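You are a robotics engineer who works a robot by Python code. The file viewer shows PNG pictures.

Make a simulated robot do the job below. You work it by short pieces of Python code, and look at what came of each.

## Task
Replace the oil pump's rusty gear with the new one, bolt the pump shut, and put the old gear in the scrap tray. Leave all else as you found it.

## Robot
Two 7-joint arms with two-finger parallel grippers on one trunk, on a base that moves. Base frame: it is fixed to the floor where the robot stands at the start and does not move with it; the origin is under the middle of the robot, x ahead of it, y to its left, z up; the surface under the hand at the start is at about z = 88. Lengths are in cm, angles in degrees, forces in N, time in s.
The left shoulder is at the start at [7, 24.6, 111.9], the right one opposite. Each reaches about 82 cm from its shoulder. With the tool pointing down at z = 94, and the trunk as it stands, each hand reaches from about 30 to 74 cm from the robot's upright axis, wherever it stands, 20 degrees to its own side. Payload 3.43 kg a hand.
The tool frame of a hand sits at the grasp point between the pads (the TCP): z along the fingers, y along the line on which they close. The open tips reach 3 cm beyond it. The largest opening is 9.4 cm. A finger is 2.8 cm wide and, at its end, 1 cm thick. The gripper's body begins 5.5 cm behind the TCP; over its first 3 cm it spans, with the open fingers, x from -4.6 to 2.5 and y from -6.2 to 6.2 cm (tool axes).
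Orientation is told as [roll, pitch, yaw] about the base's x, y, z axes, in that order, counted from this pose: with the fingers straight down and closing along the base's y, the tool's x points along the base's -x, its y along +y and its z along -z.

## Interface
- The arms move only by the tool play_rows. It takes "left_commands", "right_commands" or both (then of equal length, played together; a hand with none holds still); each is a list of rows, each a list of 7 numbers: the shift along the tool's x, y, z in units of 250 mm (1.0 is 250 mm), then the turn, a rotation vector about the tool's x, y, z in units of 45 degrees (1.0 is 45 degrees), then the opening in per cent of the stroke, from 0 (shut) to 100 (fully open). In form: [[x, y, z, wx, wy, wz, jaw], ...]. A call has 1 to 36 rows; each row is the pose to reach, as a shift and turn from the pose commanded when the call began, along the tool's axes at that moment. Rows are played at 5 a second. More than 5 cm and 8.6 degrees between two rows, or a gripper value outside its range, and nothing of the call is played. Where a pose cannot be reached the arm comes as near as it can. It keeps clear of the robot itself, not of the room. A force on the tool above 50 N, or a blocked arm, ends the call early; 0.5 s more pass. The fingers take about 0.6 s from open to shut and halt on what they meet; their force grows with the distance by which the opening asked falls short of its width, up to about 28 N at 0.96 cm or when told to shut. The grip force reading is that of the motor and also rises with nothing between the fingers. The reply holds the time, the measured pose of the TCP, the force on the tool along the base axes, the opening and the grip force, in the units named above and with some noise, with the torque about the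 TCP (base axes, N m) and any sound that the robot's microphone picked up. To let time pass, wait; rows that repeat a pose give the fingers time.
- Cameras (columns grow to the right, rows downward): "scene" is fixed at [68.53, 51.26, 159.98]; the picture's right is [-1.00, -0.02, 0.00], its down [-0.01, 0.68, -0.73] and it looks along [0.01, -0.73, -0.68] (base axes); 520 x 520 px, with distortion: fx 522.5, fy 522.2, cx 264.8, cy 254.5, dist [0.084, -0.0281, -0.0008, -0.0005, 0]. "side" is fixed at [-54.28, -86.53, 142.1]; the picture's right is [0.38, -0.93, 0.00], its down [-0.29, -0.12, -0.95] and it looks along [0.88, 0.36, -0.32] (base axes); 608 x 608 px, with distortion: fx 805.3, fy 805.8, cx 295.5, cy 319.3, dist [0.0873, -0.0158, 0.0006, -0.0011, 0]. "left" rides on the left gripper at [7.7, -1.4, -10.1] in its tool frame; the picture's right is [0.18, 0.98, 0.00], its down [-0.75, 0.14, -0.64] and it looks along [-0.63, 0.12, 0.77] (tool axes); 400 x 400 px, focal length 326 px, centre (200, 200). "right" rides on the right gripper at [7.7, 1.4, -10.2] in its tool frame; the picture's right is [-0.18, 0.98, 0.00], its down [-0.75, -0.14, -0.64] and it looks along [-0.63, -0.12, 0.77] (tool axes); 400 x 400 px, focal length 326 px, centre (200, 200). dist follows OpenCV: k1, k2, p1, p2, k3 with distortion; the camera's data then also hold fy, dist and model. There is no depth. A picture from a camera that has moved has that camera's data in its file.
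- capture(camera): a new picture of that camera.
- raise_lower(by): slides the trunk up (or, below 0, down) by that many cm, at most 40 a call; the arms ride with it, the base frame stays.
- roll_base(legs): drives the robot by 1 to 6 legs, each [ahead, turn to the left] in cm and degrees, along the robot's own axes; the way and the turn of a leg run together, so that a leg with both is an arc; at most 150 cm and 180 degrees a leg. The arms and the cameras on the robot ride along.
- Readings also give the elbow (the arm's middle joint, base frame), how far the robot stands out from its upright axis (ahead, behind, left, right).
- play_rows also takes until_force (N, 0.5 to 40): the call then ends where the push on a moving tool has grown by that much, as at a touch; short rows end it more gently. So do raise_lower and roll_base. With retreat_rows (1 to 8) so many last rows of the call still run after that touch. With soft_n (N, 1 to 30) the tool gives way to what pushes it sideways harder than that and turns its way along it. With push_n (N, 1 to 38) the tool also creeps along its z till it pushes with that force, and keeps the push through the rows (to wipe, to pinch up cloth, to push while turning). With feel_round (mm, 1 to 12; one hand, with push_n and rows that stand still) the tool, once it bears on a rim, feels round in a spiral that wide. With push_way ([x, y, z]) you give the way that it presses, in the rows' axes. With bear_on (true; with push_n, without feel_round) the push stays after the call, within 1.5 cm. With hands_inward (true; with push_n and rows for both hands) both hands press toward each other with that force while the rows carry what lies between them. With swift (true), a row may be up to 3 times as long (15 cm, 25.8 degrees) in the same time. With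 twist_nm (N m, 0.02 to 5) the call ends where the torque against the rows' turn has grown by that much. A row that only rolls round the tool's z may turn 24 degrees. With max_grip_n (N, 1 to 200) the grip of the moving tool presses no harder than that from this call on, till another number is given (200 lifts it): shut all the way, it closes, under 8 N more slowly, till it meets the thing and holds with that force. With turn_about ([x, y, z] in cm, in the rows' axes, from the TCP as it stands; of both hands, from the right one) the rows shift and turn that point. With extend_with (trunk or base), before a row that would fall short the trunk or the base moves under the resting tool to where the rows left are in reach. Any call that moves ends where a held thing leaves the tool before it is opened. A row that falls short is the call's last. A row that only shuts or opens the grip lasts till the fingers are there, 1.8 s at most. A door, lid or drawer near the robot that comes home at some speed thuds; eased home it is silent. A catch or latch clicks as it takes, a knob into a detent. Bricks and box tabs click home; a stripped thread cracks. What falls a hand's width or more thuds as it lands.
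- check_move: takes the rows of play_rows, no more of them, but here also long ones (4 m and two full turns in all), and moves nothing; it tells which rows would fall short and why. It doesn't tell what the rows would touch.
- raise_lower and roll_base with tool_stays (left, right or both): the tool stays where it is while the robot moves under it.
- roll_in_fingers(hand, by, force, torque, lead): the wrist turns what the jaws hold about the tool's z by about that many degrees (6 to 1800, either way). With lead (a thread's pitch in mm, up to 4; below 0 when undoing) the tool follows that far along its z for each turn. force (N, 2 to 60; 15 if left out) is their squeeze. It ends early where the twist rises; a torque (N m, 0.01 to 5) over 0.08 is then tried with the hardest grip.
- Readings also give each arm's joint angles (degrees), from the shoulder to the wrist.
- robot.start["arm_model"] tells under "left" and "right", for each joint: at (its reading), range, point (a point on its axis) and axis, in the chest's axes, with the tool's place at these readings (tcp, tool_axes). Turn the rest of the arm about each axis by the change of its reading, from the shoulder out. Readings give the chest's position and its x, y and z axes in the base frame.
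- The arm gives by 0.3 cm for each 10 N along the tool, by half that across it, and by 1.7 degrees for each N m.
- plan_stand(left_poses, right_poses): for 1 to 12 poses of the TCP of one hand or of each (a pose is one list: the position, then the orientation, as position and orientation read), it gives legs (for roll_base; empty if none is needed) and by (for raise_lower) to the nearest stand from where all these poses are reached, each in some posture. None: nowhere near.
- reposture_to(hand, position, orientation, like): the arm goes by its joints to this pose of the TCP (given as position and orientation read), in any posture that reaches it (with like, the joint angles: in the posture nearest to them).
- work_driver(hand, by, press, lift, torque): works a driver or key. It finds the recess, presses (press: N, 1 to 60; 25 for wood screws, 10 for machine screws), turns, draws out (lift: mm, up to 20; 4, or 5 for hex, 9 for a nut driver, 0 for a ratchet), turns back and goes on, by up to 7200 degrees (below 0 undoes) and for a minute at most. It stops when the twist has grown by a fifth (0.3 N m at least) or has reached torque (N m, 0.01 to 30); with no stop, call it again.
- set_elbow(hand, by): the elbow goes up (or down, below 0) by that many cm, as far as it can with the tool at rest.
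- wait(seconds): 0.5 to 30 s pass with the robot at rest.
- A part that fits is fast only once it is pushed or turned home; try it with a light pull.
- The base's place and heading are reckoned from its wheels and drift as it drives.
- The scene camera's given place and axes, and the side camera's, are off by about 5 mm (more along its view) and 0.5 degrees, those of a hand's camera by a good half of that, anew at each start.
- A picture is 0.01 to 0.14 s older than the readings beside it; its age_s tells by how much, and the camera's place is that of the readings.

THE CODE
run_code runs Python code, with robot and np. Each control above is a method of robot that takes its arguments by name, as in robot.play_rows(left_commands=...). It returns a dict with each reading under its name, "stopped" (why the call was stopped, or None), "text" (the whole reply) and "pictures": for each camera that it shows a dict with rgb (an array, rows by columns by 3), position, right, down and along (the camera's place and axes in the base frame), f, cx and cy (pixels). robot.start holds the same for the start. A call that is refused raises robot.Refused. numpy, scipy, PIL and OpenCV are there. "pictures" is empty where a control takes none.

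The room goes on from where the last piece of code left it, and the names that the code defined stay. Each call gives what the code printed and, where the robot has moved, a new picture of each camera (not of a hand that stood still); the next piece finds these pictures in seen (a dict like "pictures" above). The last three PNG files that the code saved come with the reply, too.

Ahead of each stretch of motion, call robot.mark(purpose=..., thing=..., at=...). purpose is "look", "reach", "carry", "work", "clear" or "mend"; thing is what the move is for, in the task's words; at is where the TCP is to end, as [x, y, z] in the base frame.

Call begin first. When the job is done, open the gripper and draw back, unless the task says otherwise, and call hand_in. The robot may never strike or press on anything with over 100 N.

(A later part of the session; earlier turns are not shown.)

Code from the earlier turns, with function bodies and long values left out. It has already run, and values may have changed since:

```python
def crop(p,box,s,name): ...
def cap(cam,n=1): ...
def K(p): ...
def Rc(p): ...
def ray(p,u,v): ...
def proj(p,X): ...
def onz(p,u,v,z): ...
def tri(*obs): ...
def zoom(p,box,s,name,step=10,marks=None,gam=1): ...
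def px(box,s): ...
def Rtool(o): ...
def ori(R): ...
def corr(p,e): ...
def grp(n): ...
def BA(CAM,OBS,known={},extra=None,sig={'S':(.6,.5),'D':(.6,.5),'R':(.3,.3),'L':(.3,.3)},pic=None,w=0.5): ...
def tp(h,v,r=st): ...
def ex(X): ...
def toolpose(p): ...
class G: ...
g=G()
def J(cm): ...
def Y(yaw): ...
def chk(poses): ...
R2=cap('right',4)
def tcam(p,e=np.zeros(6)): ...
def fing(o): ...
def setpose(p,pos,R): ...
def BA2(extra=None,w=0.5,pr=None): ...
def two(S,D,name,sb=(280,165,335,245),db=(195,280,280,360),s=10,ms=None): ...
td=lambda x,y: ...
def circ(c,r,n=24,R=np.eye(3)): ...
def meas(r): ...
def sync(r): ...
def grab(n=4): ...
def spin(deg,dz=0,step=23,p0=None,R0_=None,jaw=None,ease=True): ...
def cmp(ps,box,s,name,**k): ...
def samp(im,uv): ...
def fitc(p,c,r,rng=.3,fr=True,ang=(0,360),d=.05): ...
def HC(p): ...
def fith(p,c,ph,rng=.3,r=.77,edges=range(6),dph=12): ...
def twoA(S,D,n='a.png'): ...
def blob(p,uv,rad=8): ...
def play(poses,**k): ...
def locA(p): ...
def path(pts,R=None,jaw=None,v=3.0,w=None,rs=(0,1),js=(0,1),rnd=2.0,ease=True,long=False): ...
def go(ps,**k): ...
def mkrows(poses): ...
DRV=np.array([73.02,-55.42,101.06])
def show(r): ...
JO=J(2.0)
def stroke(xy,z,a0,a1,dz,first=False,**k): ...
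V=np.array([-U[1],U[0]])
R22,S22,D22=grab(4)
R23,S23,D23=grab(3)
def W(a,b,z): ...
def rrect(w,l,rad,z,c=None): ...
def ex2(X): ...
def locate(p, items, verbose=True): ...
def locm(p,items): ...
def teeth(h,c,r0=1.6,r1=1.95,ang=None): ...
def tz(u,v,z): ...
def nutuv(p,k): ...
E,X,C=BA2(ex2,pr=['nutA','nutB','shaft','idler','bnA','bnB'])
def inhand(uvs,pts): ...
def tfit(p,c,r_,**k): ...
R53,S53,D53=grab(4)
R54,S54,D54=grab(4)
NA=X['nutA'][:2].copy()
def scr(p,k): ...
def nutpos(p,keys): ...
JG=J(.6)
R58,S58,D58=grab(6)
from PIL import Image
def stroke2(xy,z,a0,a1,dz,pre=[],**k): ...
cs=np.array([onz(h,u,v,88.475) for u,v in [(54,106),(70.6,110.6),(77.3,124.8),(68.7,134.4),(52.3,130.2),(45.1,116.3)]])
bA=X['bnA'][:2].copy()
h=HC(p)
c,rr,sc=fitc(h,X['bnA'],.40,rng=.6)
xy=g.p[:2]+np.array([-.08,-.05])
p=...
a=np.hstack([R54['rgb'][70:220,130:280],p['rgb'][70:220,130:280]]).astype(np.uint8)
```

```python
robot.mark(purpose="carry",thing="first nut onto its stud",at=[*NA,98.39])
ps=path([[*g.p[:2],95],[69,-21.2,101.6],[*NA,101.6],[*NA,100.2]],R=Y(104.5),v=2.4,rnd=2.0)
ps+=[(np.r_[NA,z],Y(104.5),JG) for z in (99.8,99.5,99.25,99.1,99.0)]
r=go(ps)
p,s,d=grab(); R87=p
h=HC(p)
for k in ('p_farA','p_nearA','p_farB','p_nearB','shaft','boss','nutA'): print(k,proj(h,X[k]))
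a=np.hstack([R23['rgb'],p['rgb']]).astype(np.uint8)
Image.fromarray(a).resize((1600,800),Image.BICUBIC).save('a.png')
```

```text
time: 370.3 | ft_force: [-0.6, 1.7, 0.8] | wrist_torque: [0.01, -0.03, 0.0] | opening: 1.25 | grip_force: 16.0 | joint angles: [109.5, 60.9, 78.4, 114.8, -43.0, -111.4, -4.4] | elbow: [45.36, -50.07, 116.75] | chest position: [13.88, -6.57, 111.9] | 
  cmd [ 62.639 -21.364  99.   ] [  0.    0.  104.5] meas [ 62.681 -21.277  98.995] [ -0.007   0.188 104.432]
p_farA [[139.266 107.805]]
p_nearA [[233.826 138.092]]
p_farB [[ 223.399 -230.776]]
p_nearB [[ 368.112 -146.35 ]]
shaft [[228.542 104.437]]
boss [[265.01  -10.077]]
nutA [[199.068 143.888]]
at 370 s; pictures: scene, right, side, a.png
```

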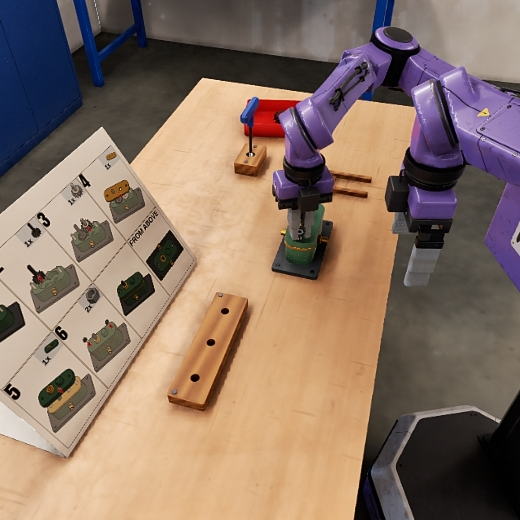

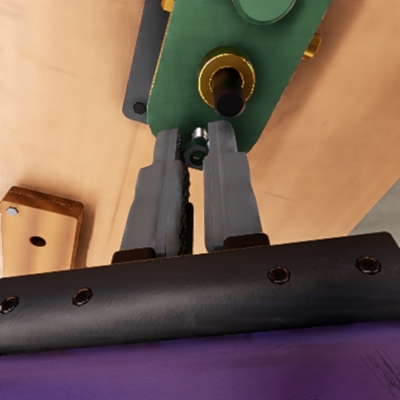

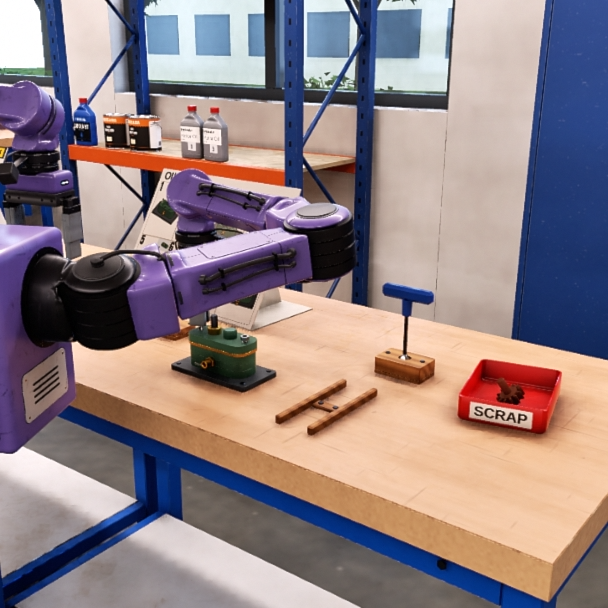

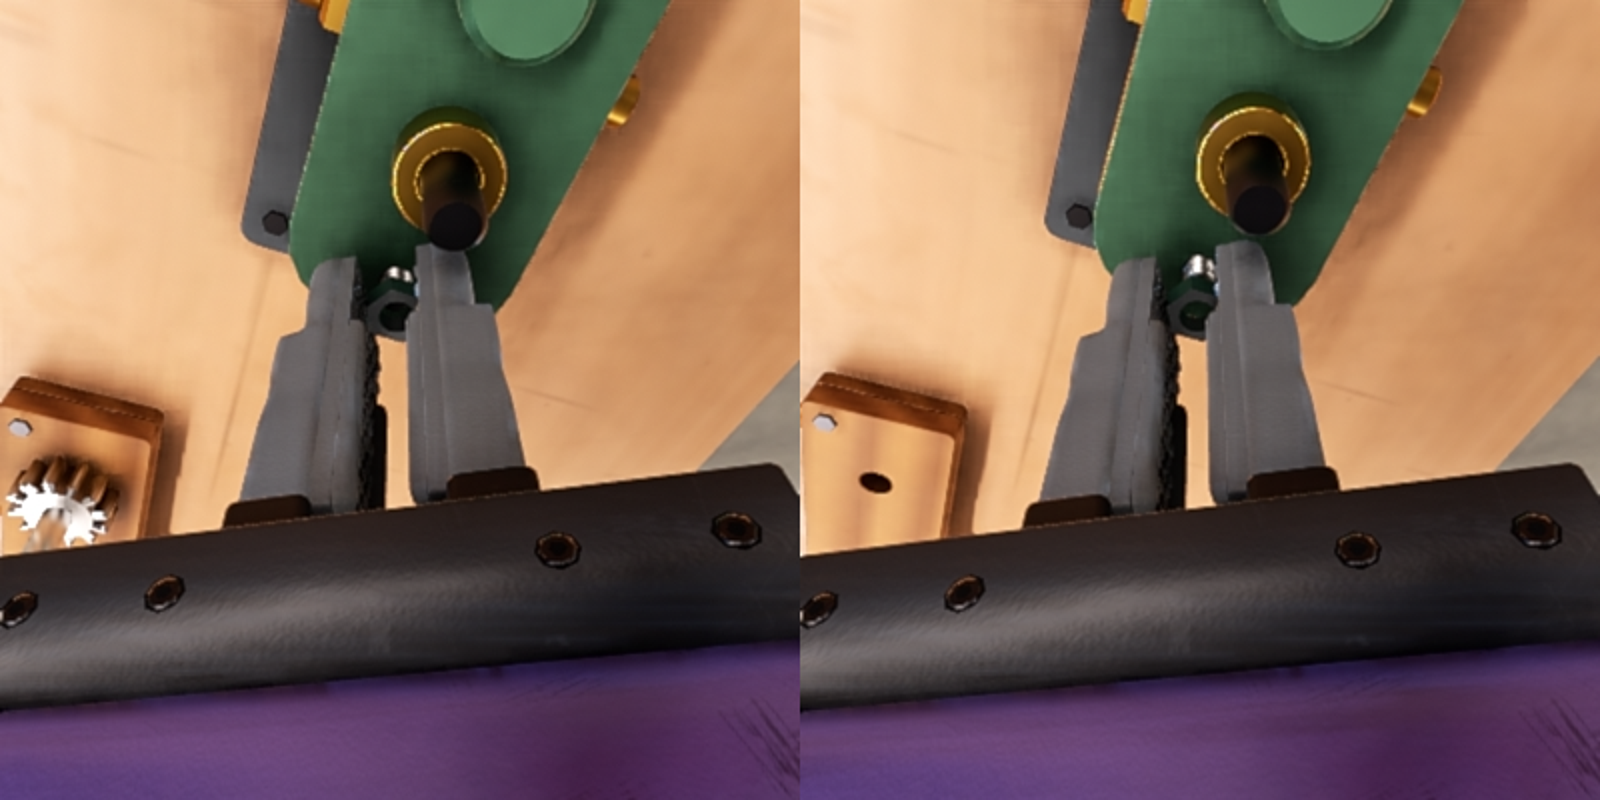

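```python
def shf(p):
    h=HC(p); c,rr,sc=fitc(h,X['shaft'],.5,rng=.25); print('  shaft',c,rr,sc); return tuple(proj(h,c)[0])
def bush(p):
    h=HC(p); c,rr,sc=fitc(h,np.r_[X['shaft'][:2],95.95],1.1,rng=.25); print('  bush',c,rr,sc); return tuple(proj(h,c)[0])
for q in (R22,R23,R87):
    print(q['tp']); a_=shf(q); b_=bush(q)
    try: nutpos(q,['p_farA',('shaft',a_)]); nutpos(q,['p_farA',(np.r_[X['shaft'][:2],95.95],b_)])
    except Exception as e: print(e)
h=HC(R87); aa=np.radians(np.arange(0,360,20)); ring=lambda c,r_: np.array(c)+r_*np.c_[np.cos(aa),np.sin(aa),0*aa]
zoom(R87,(170,80,260,180),9,'a.png',marks=np.vstack([proj(h,ring(X['nutA'],.4)),proj(h,ring(np.r_[NA,94.85],.4)),proj(h,ring(X['shaft'],.5))]),gam=.6)
```

```text
[ 62.423 -21.532 100.586]
  shaft [ 61.713 -24.499  97.974] 0.4922844000907849 6.651232705066414
  bush [ 61.758 -24.544  95.95 ] 1.1483191376540391 9.253306237157481
locate [ 62.494 -21.618 100.604] d [ 0.071 -0.086  0.018] res [-0.614 -0.139  0.307  0.078]
nut in tool [ 0.23  -0.296  2.5  ] world [ 62.794 -21.863  97.605]
locate [ 62.464 -21.589 100.613] d [ 0.041 -0.058  0.027] res [-1.105 -0.472  0.67   0.319]
nut in tool [ 0.23  -0.296  2.5  ] world [ 62.764 -21.835  97.614]
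[ 62.545 -21.381  98.746]
  shaft [ 61.691 -24.436  97.974] 0.48657282549348857 6.639477602306779
  bush [ 61.68  -24.497  95.95 ] 1.0986975099122736 8.468254218565374
locate [ 62.623 -21.5    98.73 ] d [ 0.078 -0.12  -0.016] res [ 0.015  0.321 -0.036 -0.237]
nut in tool [-0.071 -0.041  2.5  ] world [ 62.639 -21.415  95.73 ]
locate [ 62.633 -21.453  98.723] d [ 0.087 -0.072 -0.023] res [ 0.113 -0.297 -0.109  0.128]
nut in tool [-0.071 -0.041  2.5  ] world [ 62.649 -21.367  95.723]
[ 62.681 -21.277  98.995]
  shaft [ 61.739 -24.566  97.974] 0.47937477536442363 6.290068892838839
  bush [ 61.743 -24.632  95.95 ] 1.0964240109142085 8.841167248395605
locate [ 62.707 -21.274  98.969] d [ 0.025  0.003 -0.026] res [ 0.297 -0.132 -0.176  0.043]
nut in tool [-0.324 -0.107  2.5  ] world [ 62.732 -20.944  95.968]
locate [ 62.705 -21.226  98.964] d [ 0.023  0.051 -0.031] res [ 0.226 -0.79  -0.155  0.472]
nut in tool [-0.324 -0.107  2.5  ] world [ 62.73  -20.895  95.963]
at 370 s; pictures: a.png
```

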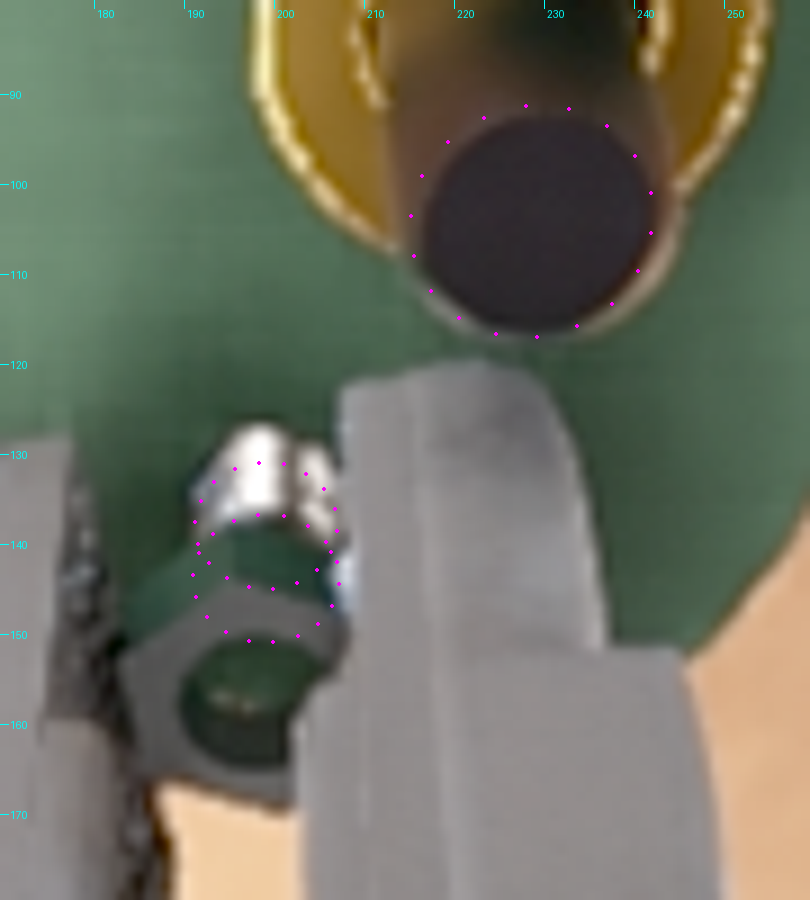

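```python
def nutA_(p):
    a_=shf(p); b_=bush(p)
    q=locm(p,[('p_farA',scr(p,'p_farA')),('shaft',a_),(np.r_[X['shaft'][:2],95.95],b_)])
    n=tfit(p,[-.05,-.02,2.5],.41,rng=.06,ang=(140,400))[0]; w=q+p['tR']@(n+[0,0,.5]); print('nut in tool',n,'world',w); return q,w
nutA_(R23); q,w=nutA_(R87)
TA=np.array([62.655,-21.37]); xy=g.p[:2]+TA-w[:2]; print(xy)
assert np.linalg.norm(TA-w[:2])<.3
robot.mark(purpose="carry",thing="first nut onto its stud",at=[*xy,98.39])
r=play([(np.r_[xy,98.85],g.R,JG),(np.r_[xy,98.7],g.R,JG)])
p,s,d=grab(); R88=p; q,w=nutA_(p)
zoom(p,(170,80,260,180),9,'a.png',gam=.6)
```

```text
shaft [ 61.691 -24.436  97.974] 0.48657282549348857 6.639477602306779
  bush [ 61.68  -24.497  95.95 ] 1.0986975099122736 8.468254218565374
locate [ 62.627 -21.472  98.711] d [ 0.082 -0.092 -0.035] res [ 0.018  0.053  0.209 -0.713 -0.282  0.69 ]
nut in tool [-0.071 -0.04   2.5  ] world [ 62.643 -21.387  95.712]
  shaft [ 61.739 -24.566  97.974] 0.47937477536442363 6.290068892838839
  bush [ 61.743 -24.632  95.95 ] 1.0964240109142085 8.841167248395605
locate [ 62.706 -21.24   98.949] d [ 0.025  0.037 -0.046] res [ 0.229 -0.489 -0.02  -0.609 -0.135  0.945]
nut in tool [-0.054 -0.025  2.5  ] world [ 62.72  -21.191  95.949]
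[ 62.574 -21.543]
time: 371.1 | ft_force: [0.6, 0.4, -0.2] | wrist_torque: [0.0, -0.02, 0.04] | opening: 1.25 | grip_force: 16.0 | joint angles: [109.3, 61.5, 78.2, 115.4, -43.6, -111.0, -4.6] | elbow: [45.06, -50.25, 116.72] | chest position: [13.89, -6.58, 111.9] | 
  cmd [ 62.574 -21.543  98.7  ] [  0.    0.  104.5] meas [ 62.555 -21.443  98.725] [  0.126   0.168 104.46 ]
  shaft [ 61.778 -24.47   97.974] 0.48409162446105836 6.769957583217326
  bush [ 61.77  -24.547  95.95 ] 1.1019185210937938 8.50804716661252
locate [ 62.542 -21.484  98.659] d [-0.013 -0.041 -0.067] res [ 0.384 -0.325  0.092 -0.767 -0.339  0.967]
nut in tool [-0.053 -0.025  2.5  ] world [ 62.55  -21.436  95.658]
at 371 s; pictures: scene, right, side, a.png
```

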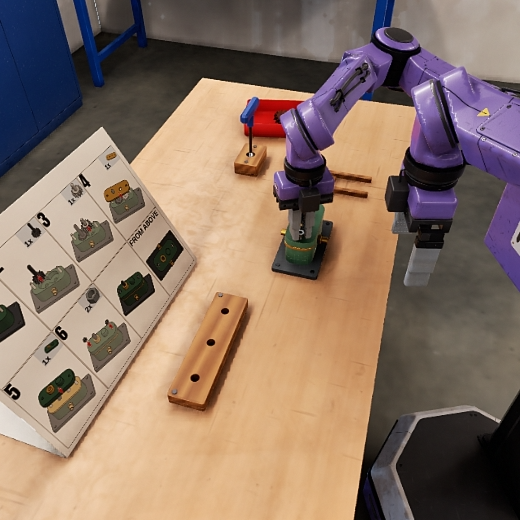

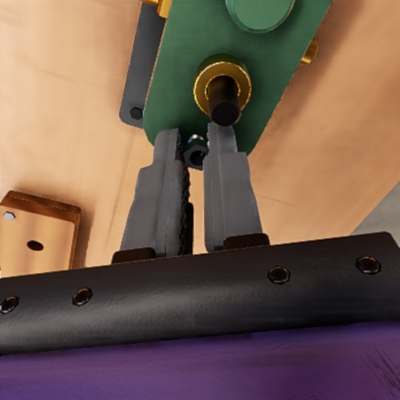

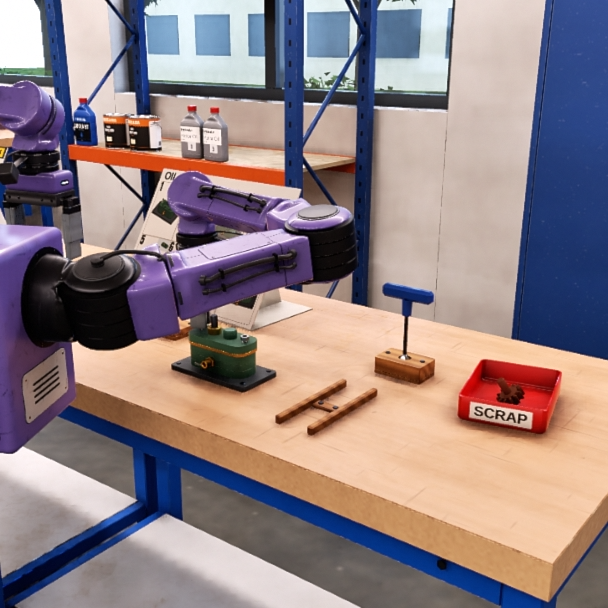

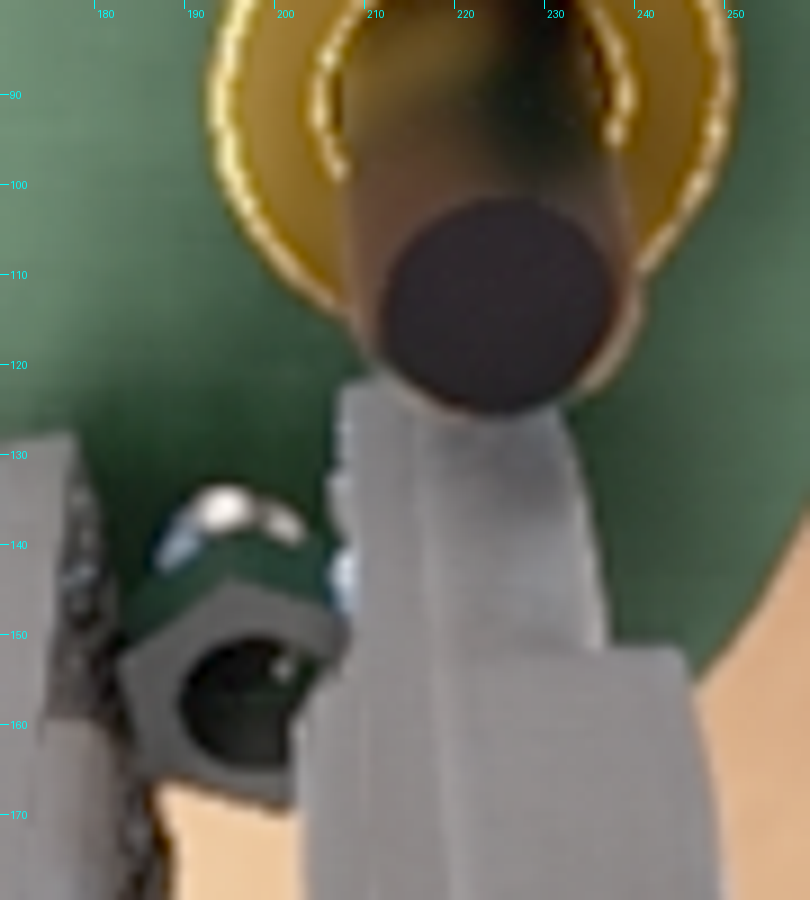

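```python
xy=g.p[:2]+np.array([.085,.055])
r=play([(np.r_[xy,98.62],g.R,JG),(np.r_[xy,98.5],g.R,JG),(np.r_[xy,98.38],g.R,JG),(np.r_[xy,98.27],g.R,JG)],until_force=3.5)
p,s,d=grab(); R89=p; q,w=nutA_(p)
a=np.hstack([R58['rgb'][110:200,150:240],p['rgb'][110:200,150:240]]); a=(255*(a/255.)**.6).astype(np.uint8)
Image.fromarray(a).resize((1440,720),Image.BICUBIC).save('a.png')
```

```text
time: 372.5 | ft_force: [-0.1, -0.5, 0.2] | wrist_torque: [0.02, -0.03, -0.02] | opening: 1.25 | grip_force: 16.1 | joint angles: [109.1, 61.3, 78.0, 115.2, -44.0, -110.5, -4.8] | elbow: [45.31, -50.11, 116.41] | chest position: [13.88, -6.57, 111.9] | stopped in row 4 (right hand): the force on the tool changed by as much as was asked; the commanded pose now lies on the row's line, as far along as the tool got | 
  cmd [ 62.659 -21.488  98.478] [  0.    0.  104.5] meas [ 62.692 -21.391  98.478] [  0.061   0.197 104.488]
  shaft [ 61.813 -24.509  97.974] 0.4863824777920183 6.311163150551175
  bush [ 61.796 -24.594  95.95 ] 1.2014657747951647 9.885803593519654
locate [ 62.654 -21.4    98.434] d [-0.039 -0.009 -0.044] res [ 0.094 -0.37   0.317 -0.847 -0.4    1.128]
nut in tool [-0.002 -0.02   2.5  ] world [ 62.672 -21.404  95.434]
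at 373 s; pictures: scene, side, a.png
```

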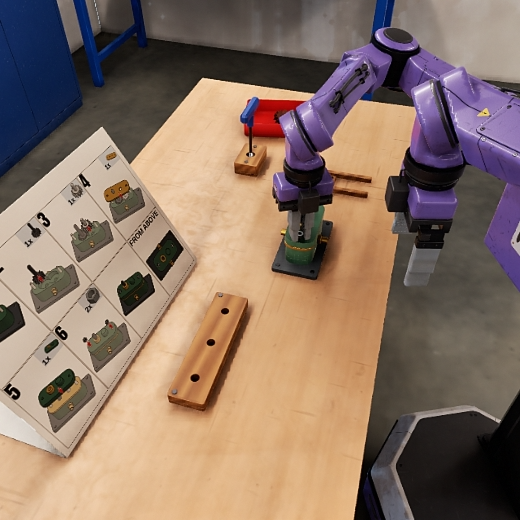

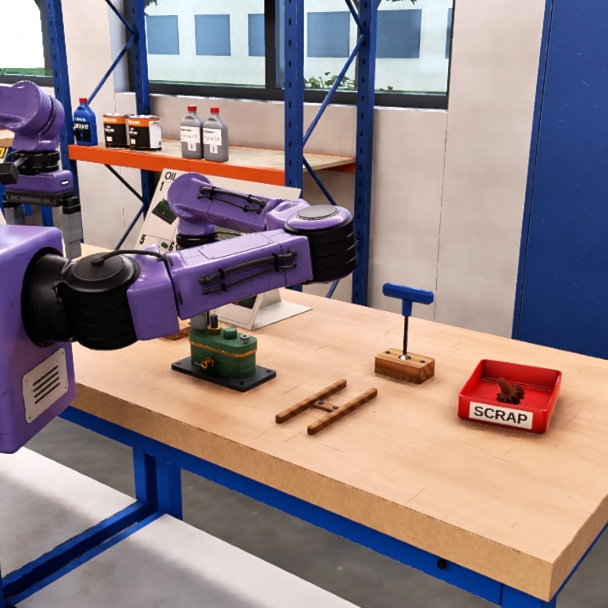

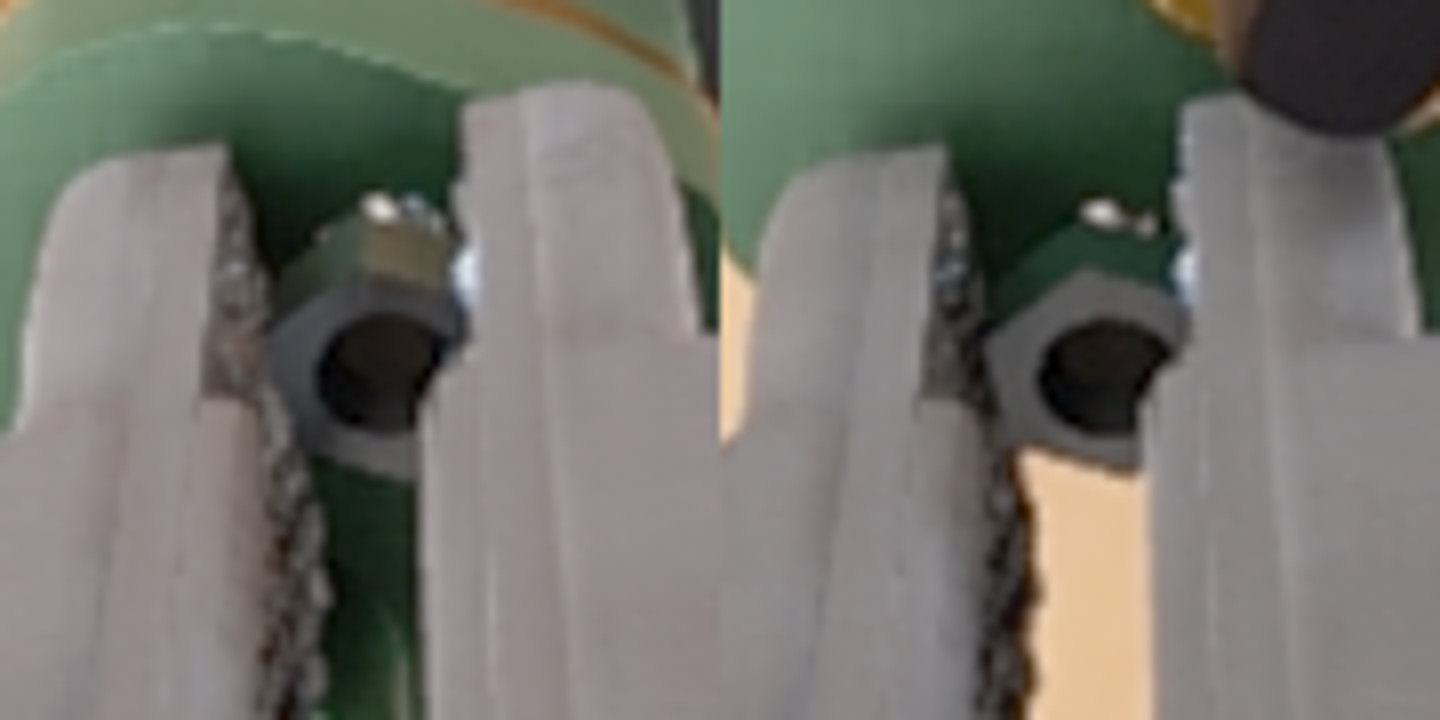

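```python
g.p=np.array([62.654,-21.40,98.478]); xyA=np.array([62.642,-21.385])
robot.mark(purpose="work",thing="first nut: start it on its stud",at=[*xyA,98.3])
z=98.30
ps=[(np.r_[xyA,z],Y(104.5),JG)]+[(np.r_[xyA,z-0.021*t],Y(104.5-60*t),JG) for t in (.2,.47,.75,1)]
r=play(ps,twist_nm=0.15)
p,s,d=grab(); R90=p
if not r['stopped']:
    robot.mark(purpose="work",thing="first nut: light pull to check that the thread has caught",at=[*xyA,98.6])
    r=play([(np.r_[xyA,98.63],g.R,JG)]*2)
p,s,d=grab(); R91=p
a=np.hstack([R90['rgb'][100:220,140:260],p['rgb'][100:220,140:260]]).astype(np.uint8)
Image.fromarray(a).resize((1440,720),Image.BICUBIC).save('a.png')
```

```text
time: 374.3 | ft_force: [1.0, -0.5, 4.3] | wrist_torque: [-0.02, -0.11, -0.01] | opening: 1.25 | grip_force: 16.0 | joint angles: [117.7, 60.1, 68.2, 115.3, -43.7, -105.1, 51.4] | elbow: [44.9, -49.91, 118.8] | chest position: [13.87, -6.57, 111.89] | 
  cmd [ 62.642 -21.385  98.279] [ 0.   0.  44.5] meas [ 62.582 -21.387  98.437] [-0.181  0.141 44.824]
time: 374.8 | ft_force: [0.6, 0.3, -1.1] | wrist_torque: [0.05, -0.09, -0.01] | opening: 1.25 | grip_force: 15.7 | joint angles: [117.8, 60.0, 68.1, 115.2, -43.4, -105.2, 51.5] | elbow: [44.98, -50.0, 118.62] | chest position: [13.7, -6.68, 111.83] | 
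  cmd [ 62.642 -21.385  98.63 ] [ 0.   0.  44.5] meas [ 62.654 -21.409  98.408] [-0.099  0.337 44.661]
at 375 s; pictures: scene, right, side, a.png
```

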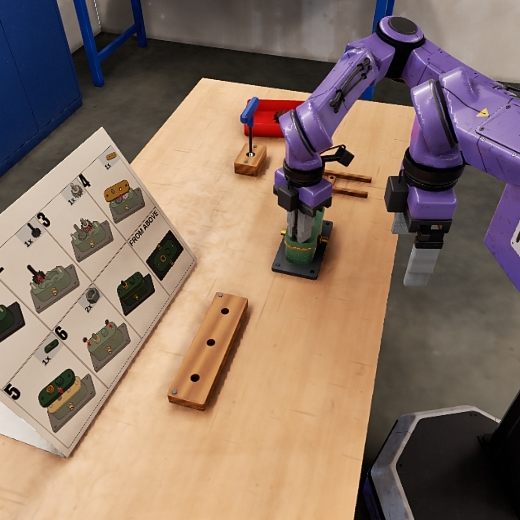

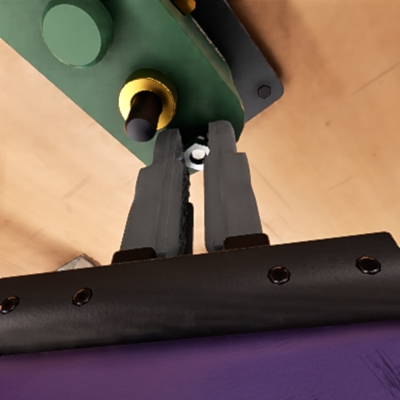

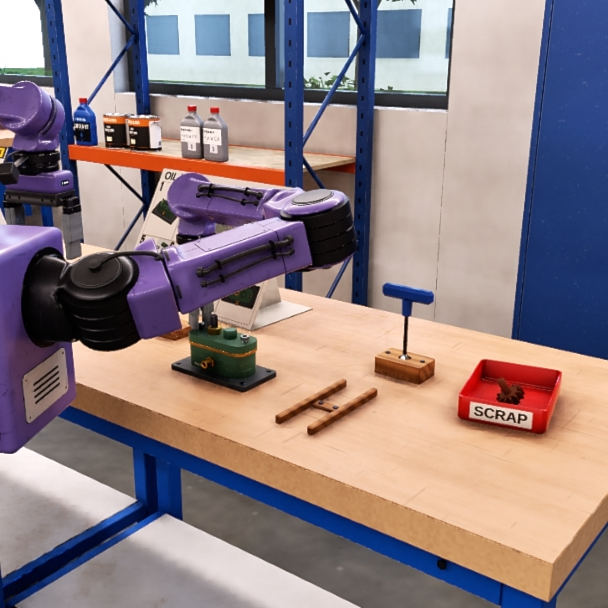

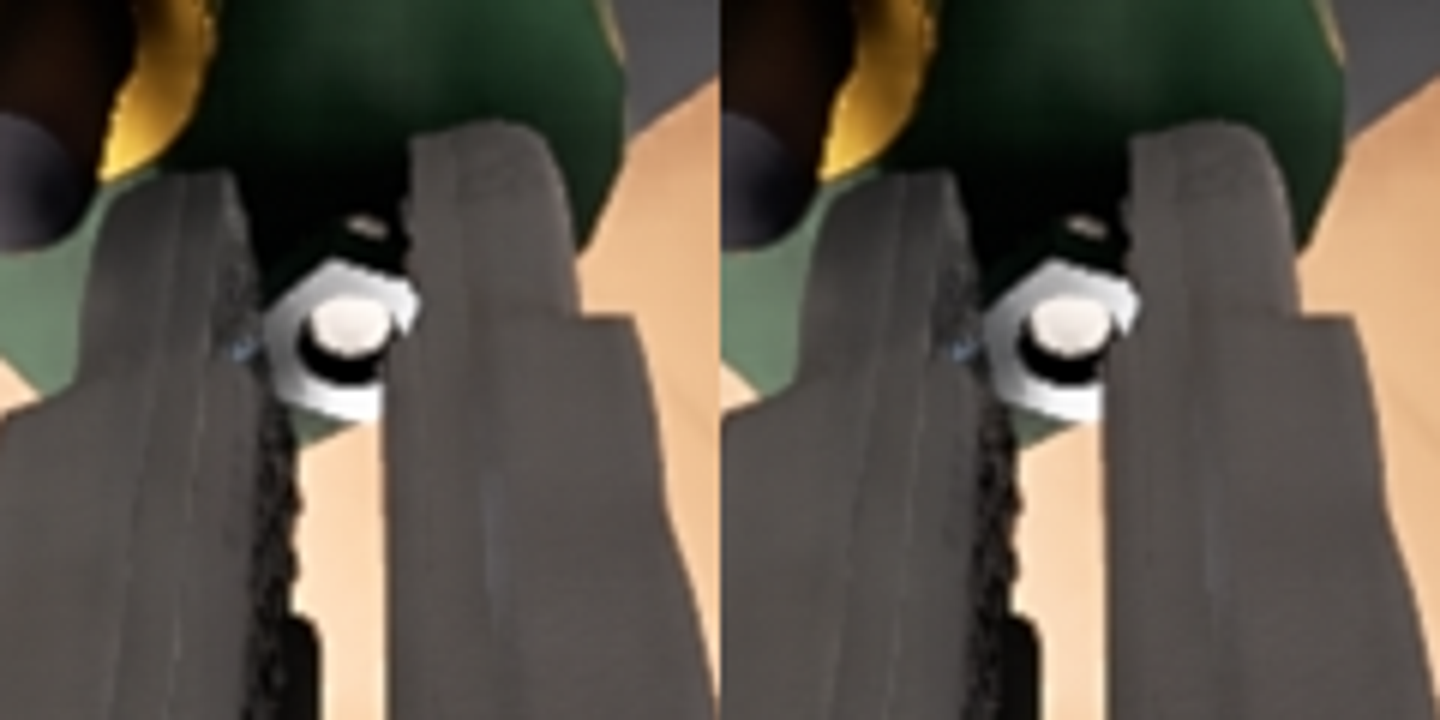

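```python
c=robot.capture(camera='right'); print([k for k in c], c['text'][:400])
fz=c.get('right_ft_force',[0,0,0])[2]
if fz>-3:
    r=play([(np.r_[xyA,98.73],g.R,JG)]*2)
p,s,d=grab(); R91=p
a=np.hstack([R90['rgb'][100:220,140:260],p['rgb'][100:220,140:260]]).astype(np.uint8)
Image.fromarray(a).resize((1440,720),Image.BICUBIC).save('a.png')
```

```text
['stopped', 'text', 'taken', 'pictures'] taken
time: 375.3 | ft_force: [0.2, 1.7, -7.5] | wrist_torque: [0.05, -0.04, 0.04] | opening: 1.25 | grip_force: 15.6 | joint angles: [117.9, 60.0, 68.0, 115.1, -43.1, -105.3, 51.4] | elbow: [44.98, -50.0, 118.62] | chest position: [13.71, -6.7, 111.83] | 
  cmd [ 62.642 -21.385  98.73 ] [ 0.   0.  44.5] meas [ 62.654 -21.406  98.379] [ 0.19   0.467 44.637]
at 375 s; pictures: scene, side, a.png
```

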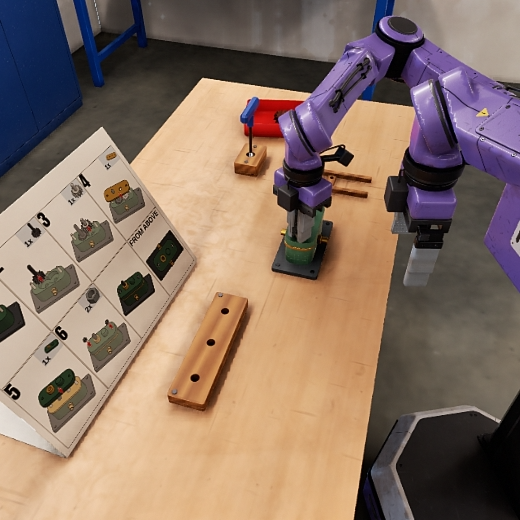

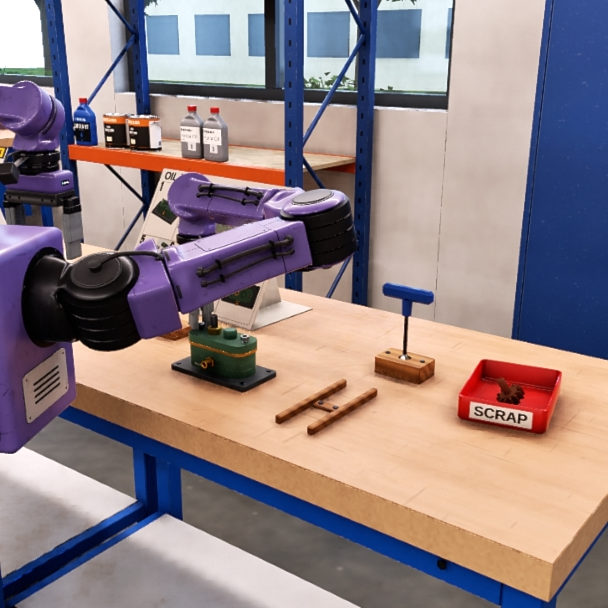

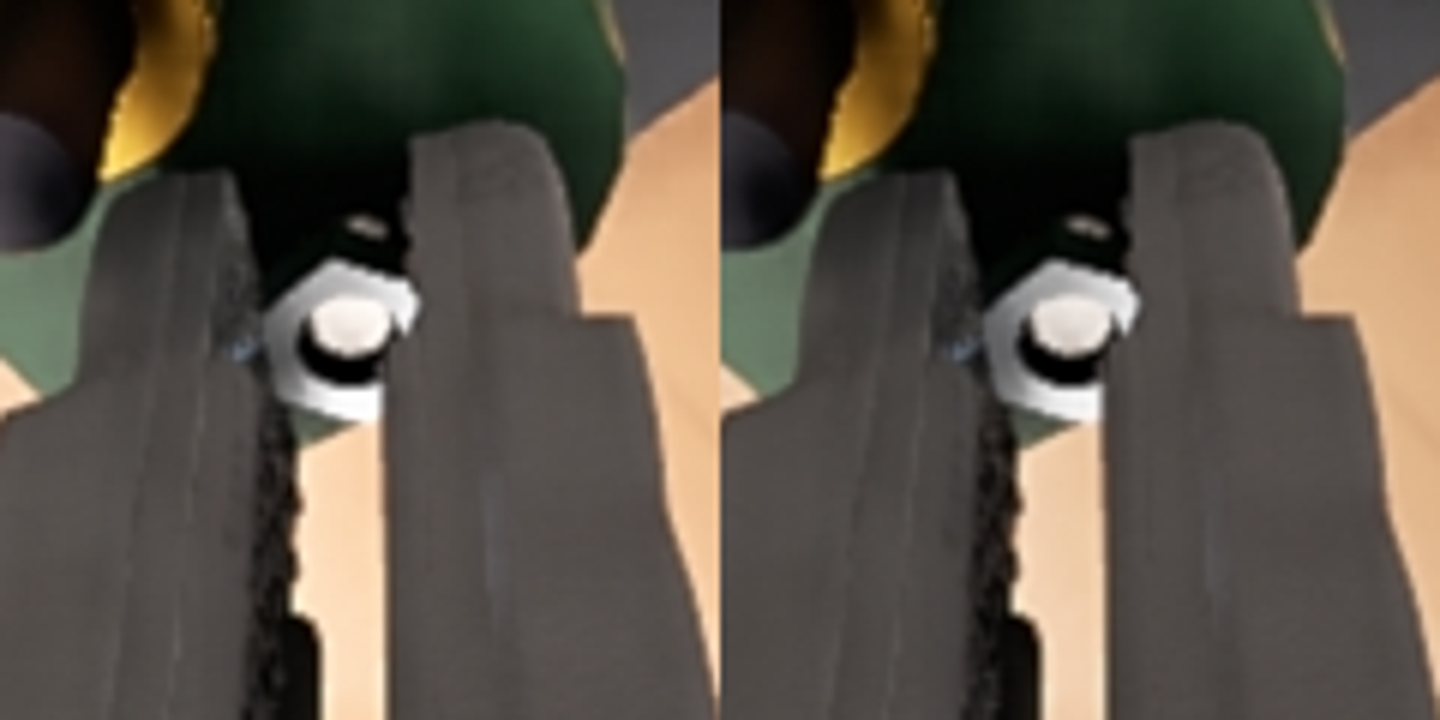

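```python
robot.mark(purpose="work",thing="first nut: run it on a full turn by the fingers",at=[*xyA,98.2])
z=98.25
for i in range(5):
    r=stroke2(xyA,z,104.5,44.5,-0.021,pre=[(np.r_[xyA,98.34],g.R,JG)] if i==0 else []); z-=0.021
    assert not r['stopped'] and 1.15<r['right_opening']<1.4
p,s,d=grab(); R92=p
a=np.hstack([R90['rgb'][100:220,140:260],p['rgb'][100:220,140:260]]).astype(np.uint8)
Image.fromarray(a).resize((1440,720),Image.BICUBIC).save('a.png')
print(DRV,X['blkhole'],X['blk1'],X['blk2'])
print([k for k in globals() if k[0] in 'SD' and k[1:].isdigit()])
zoom(s,(225,88,285,183),9,'b.png',marks=proj(C['S'],np.array([[*DRV[:2],103.3],[*DRV[:2],97],[*DRV[:2],92]])))
zoom(d,(365,275,450,390),8,'c.png',marks=proj(C['D'],np.array([[*DRV[:2],103.3],[*DRV[:2],97],[*DRV[:2],92]])))
```

```text
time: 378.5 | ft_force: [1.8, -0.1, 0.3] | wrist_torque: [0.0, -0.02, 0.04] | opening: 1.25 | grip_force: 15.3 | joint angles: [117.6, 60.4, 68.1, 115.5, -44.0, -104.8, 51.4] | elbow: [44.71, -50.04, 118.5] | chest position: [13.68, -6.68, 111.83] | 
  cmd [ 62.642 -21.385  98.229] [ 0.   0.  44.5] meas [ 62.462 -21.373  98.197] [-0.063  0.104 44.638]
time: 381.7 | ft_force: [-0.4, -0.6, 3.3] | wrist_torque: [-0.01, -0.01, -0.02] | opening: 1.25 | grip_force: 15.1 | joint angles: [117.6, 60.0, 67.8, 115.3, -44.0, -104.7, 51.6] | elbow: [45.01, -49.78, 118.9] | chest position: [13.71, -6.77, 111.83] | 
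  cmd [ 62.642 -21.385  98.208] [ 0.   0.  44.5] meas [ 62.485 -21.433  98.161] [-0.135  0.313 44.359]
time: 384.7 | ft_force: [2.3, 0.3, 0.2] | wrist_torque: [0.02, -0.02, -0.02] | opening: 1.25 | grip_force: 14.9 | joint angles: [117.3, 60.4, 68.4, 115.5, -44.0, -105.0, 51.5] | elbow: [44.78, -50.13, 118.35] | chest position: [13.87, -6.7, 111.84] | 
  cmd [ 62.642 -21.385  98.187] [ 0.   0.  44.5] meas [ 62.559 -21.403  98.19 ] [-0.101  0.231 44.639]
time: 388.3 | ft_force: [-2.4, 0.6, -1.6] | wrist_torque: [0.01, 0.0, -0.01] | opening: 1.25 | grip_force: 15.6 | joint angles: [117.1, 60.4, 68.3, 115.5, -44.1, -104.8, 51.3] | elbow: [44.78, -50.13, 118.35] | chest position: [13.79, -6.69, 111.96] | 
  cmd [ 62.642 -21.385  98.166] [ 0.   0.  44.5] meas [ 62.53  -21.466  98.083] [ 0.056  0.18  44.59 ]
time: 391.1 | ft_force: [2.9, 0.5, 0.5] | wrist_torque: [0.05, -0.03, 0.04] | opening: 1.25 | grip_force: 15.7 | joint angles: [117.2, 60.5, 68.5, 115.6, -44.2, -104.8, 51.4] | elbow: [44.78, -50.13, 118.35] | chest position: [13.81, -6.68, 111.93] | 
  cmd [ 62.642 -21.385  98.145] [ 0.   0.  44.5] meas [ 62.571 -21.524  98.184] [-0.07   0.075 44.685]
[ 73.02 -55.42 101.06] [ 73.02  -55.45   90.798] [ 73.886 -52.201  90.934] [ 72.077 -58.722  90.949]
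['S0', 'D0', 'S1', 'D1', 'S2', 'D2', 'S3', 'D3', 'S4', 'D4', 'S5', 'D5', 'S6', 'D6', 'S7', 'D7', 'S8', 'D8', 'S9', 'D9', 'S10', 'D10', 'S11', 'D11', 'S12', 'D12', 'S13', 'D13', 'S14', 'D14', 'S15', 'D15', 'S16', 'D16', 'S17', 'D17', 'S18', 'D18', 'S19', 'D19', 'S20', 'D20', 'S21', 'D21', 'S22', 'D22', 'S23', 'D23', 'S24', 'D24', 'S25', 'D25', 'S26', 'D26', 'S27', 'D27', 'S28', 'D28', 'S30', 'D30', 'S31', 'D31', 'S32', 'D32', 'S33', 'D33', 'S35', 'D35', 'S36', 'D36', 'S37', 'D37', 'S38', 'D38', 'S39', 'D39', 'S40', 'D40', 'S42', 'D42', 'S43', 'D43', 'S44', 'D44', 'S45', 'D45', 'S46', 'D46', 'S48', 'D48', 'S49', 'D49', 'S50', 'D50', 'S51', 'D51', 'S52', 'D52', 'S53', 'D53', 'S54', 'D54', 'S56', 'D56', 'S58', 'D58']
at 391 s; pictures: scene, side, a.png, b.png, c.png
```

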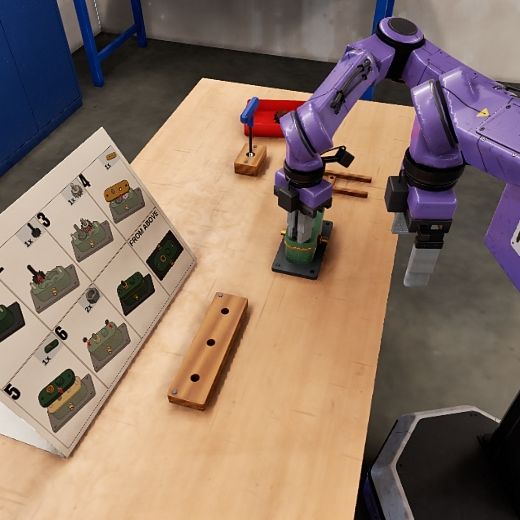

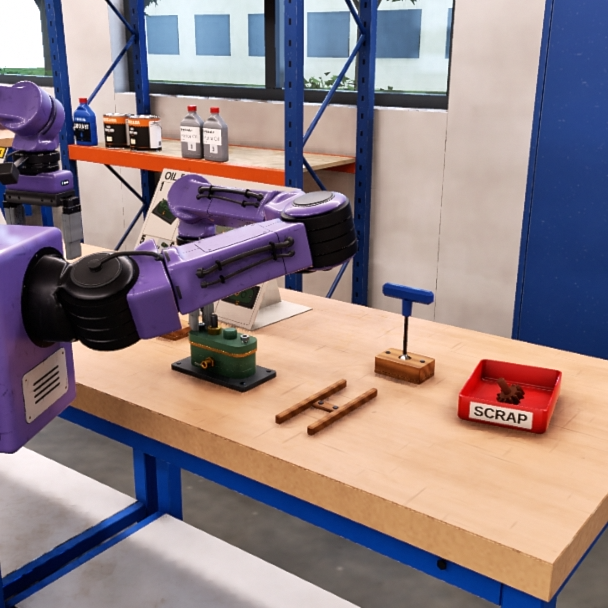

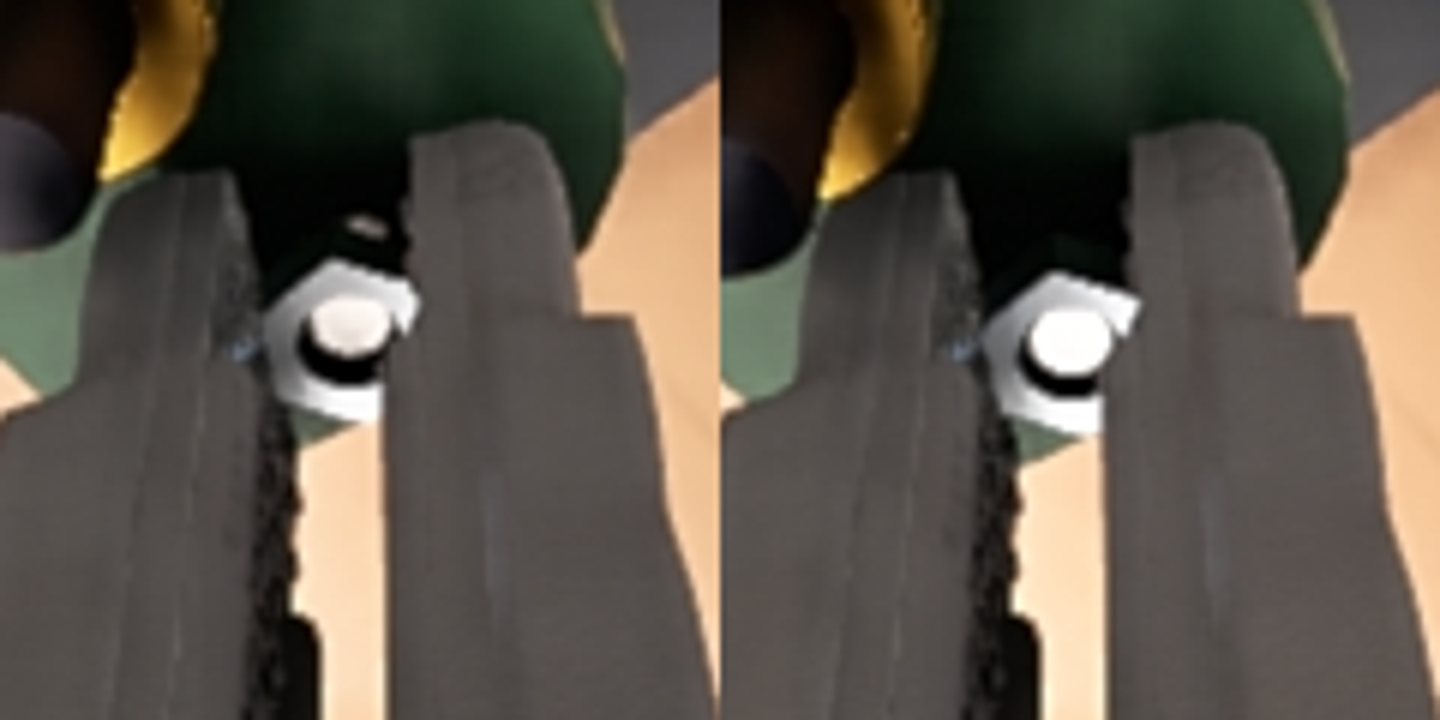

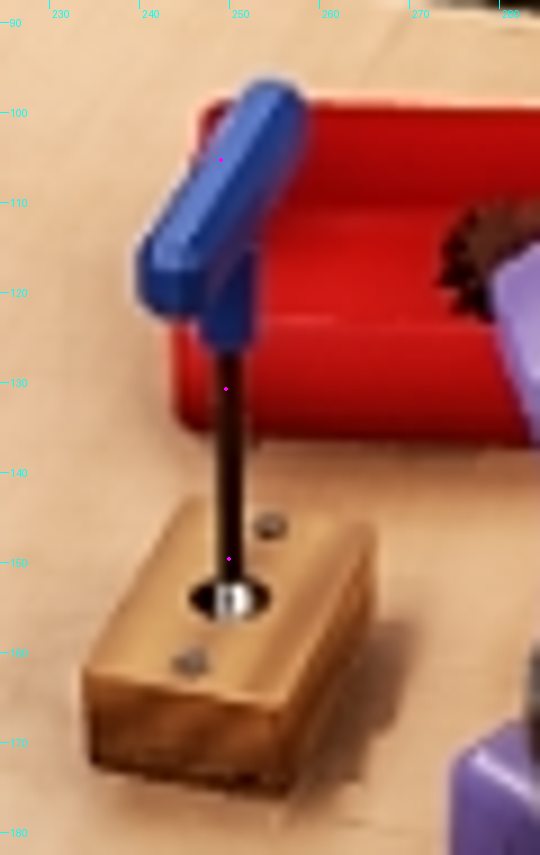

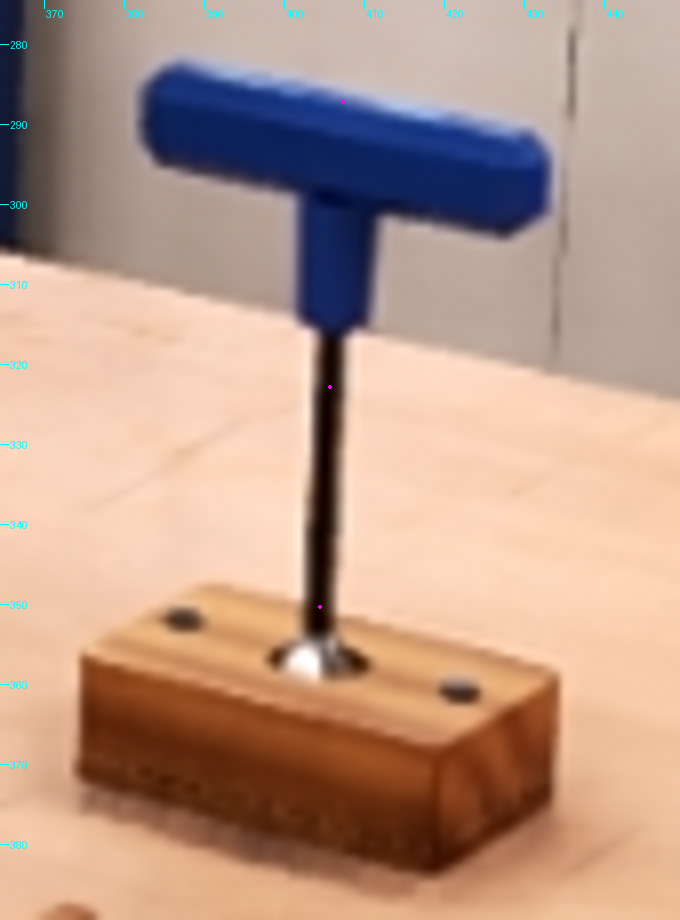

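```python
robot.mark(purpose="clear",thing="first nut",at=[*xyA,98.2])
r=play([(g.p.copy(),g.R,JO)])
g.p=g.p+np.array([-.08,-.06,0])
robot.mark(purpose="reach",thing="nut driver",at=list(DRV))
ps=path([[*g.p[:2],103.5],[66,-32,108.5],[*DRV[:2],110],[*DRV[:2],107.6]],R=Y(74.5),jaw=J(4.6),v=3.2,rs=(.15,.85),js=(.25,.7),rnd=2.0)
r=go(ps)
p,s,d=grab(); R93=p
a=np.hstack([R2['rgb'],p['rgb']]).astype(np.uint8)
Image.fromarray(a).resize((1600,800),Image.BICUBIC).save('a.png')
h=HC(p); print(proj(h,X['blk1']),proj(h,X['blk2']))
zoom(p,(130,40,290,260),5,'b.png',marks=proj(h,np.array([[*DRV[:2],103.3],X['blk1'],X['blk2'],X['blkhole']]+[np.r_[DRV[:2],103.3]+np.r_[V[:2],0]*t for t in (-4,-3,-2,-1,1,2,3,4)])))
```

```text
time: 392.1 | ft_force: [0.6, -0.2, -0.1] | mean force: [0.74, 0.51, 0.06] | wrist_torque: [-0.02, -0.01, -0.03] | opening: 1.95 | grip_force: 0.1 | joint angles: [117.2, 60.4, 68.4, 115.5, -44.1, -104.8, 51.4] | elbow: [44.78, -50.13, 118.35] | chest position: [13.77, -6.69, 111.93] | 
  cmd [ 62.642 -21.385  98.145] [ 0.   0.  44.5] meas [ 62.561 -21.535  98.203] [-0.07   0.082 44.639]
time: 395.8 | ft_force: [0.3, 0.0, 0.3] | wrist_torque: [0.01, 0.0, 0.0] | opening: 4.63 | grip_force: 0.1 | joint angles: [120.3, 70.7, 74.6, 62.4, -36.9, -135.4, -22.4] | elbow: [41.02, -53.18, 117.19] | chest position: [13.78, -6.71, 111.86] | 
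  cmd [ 73.02 -55.42 107.6 ] [ 0.   0.  74.5] meas [ 73.204 -55.332 107.677] [ 0.167  0.139 74.562]
[[206.507  98.92 ]] [[191.443  11.405]]
at 396 s; pictures: scene, right, side, a.png, b.png
```

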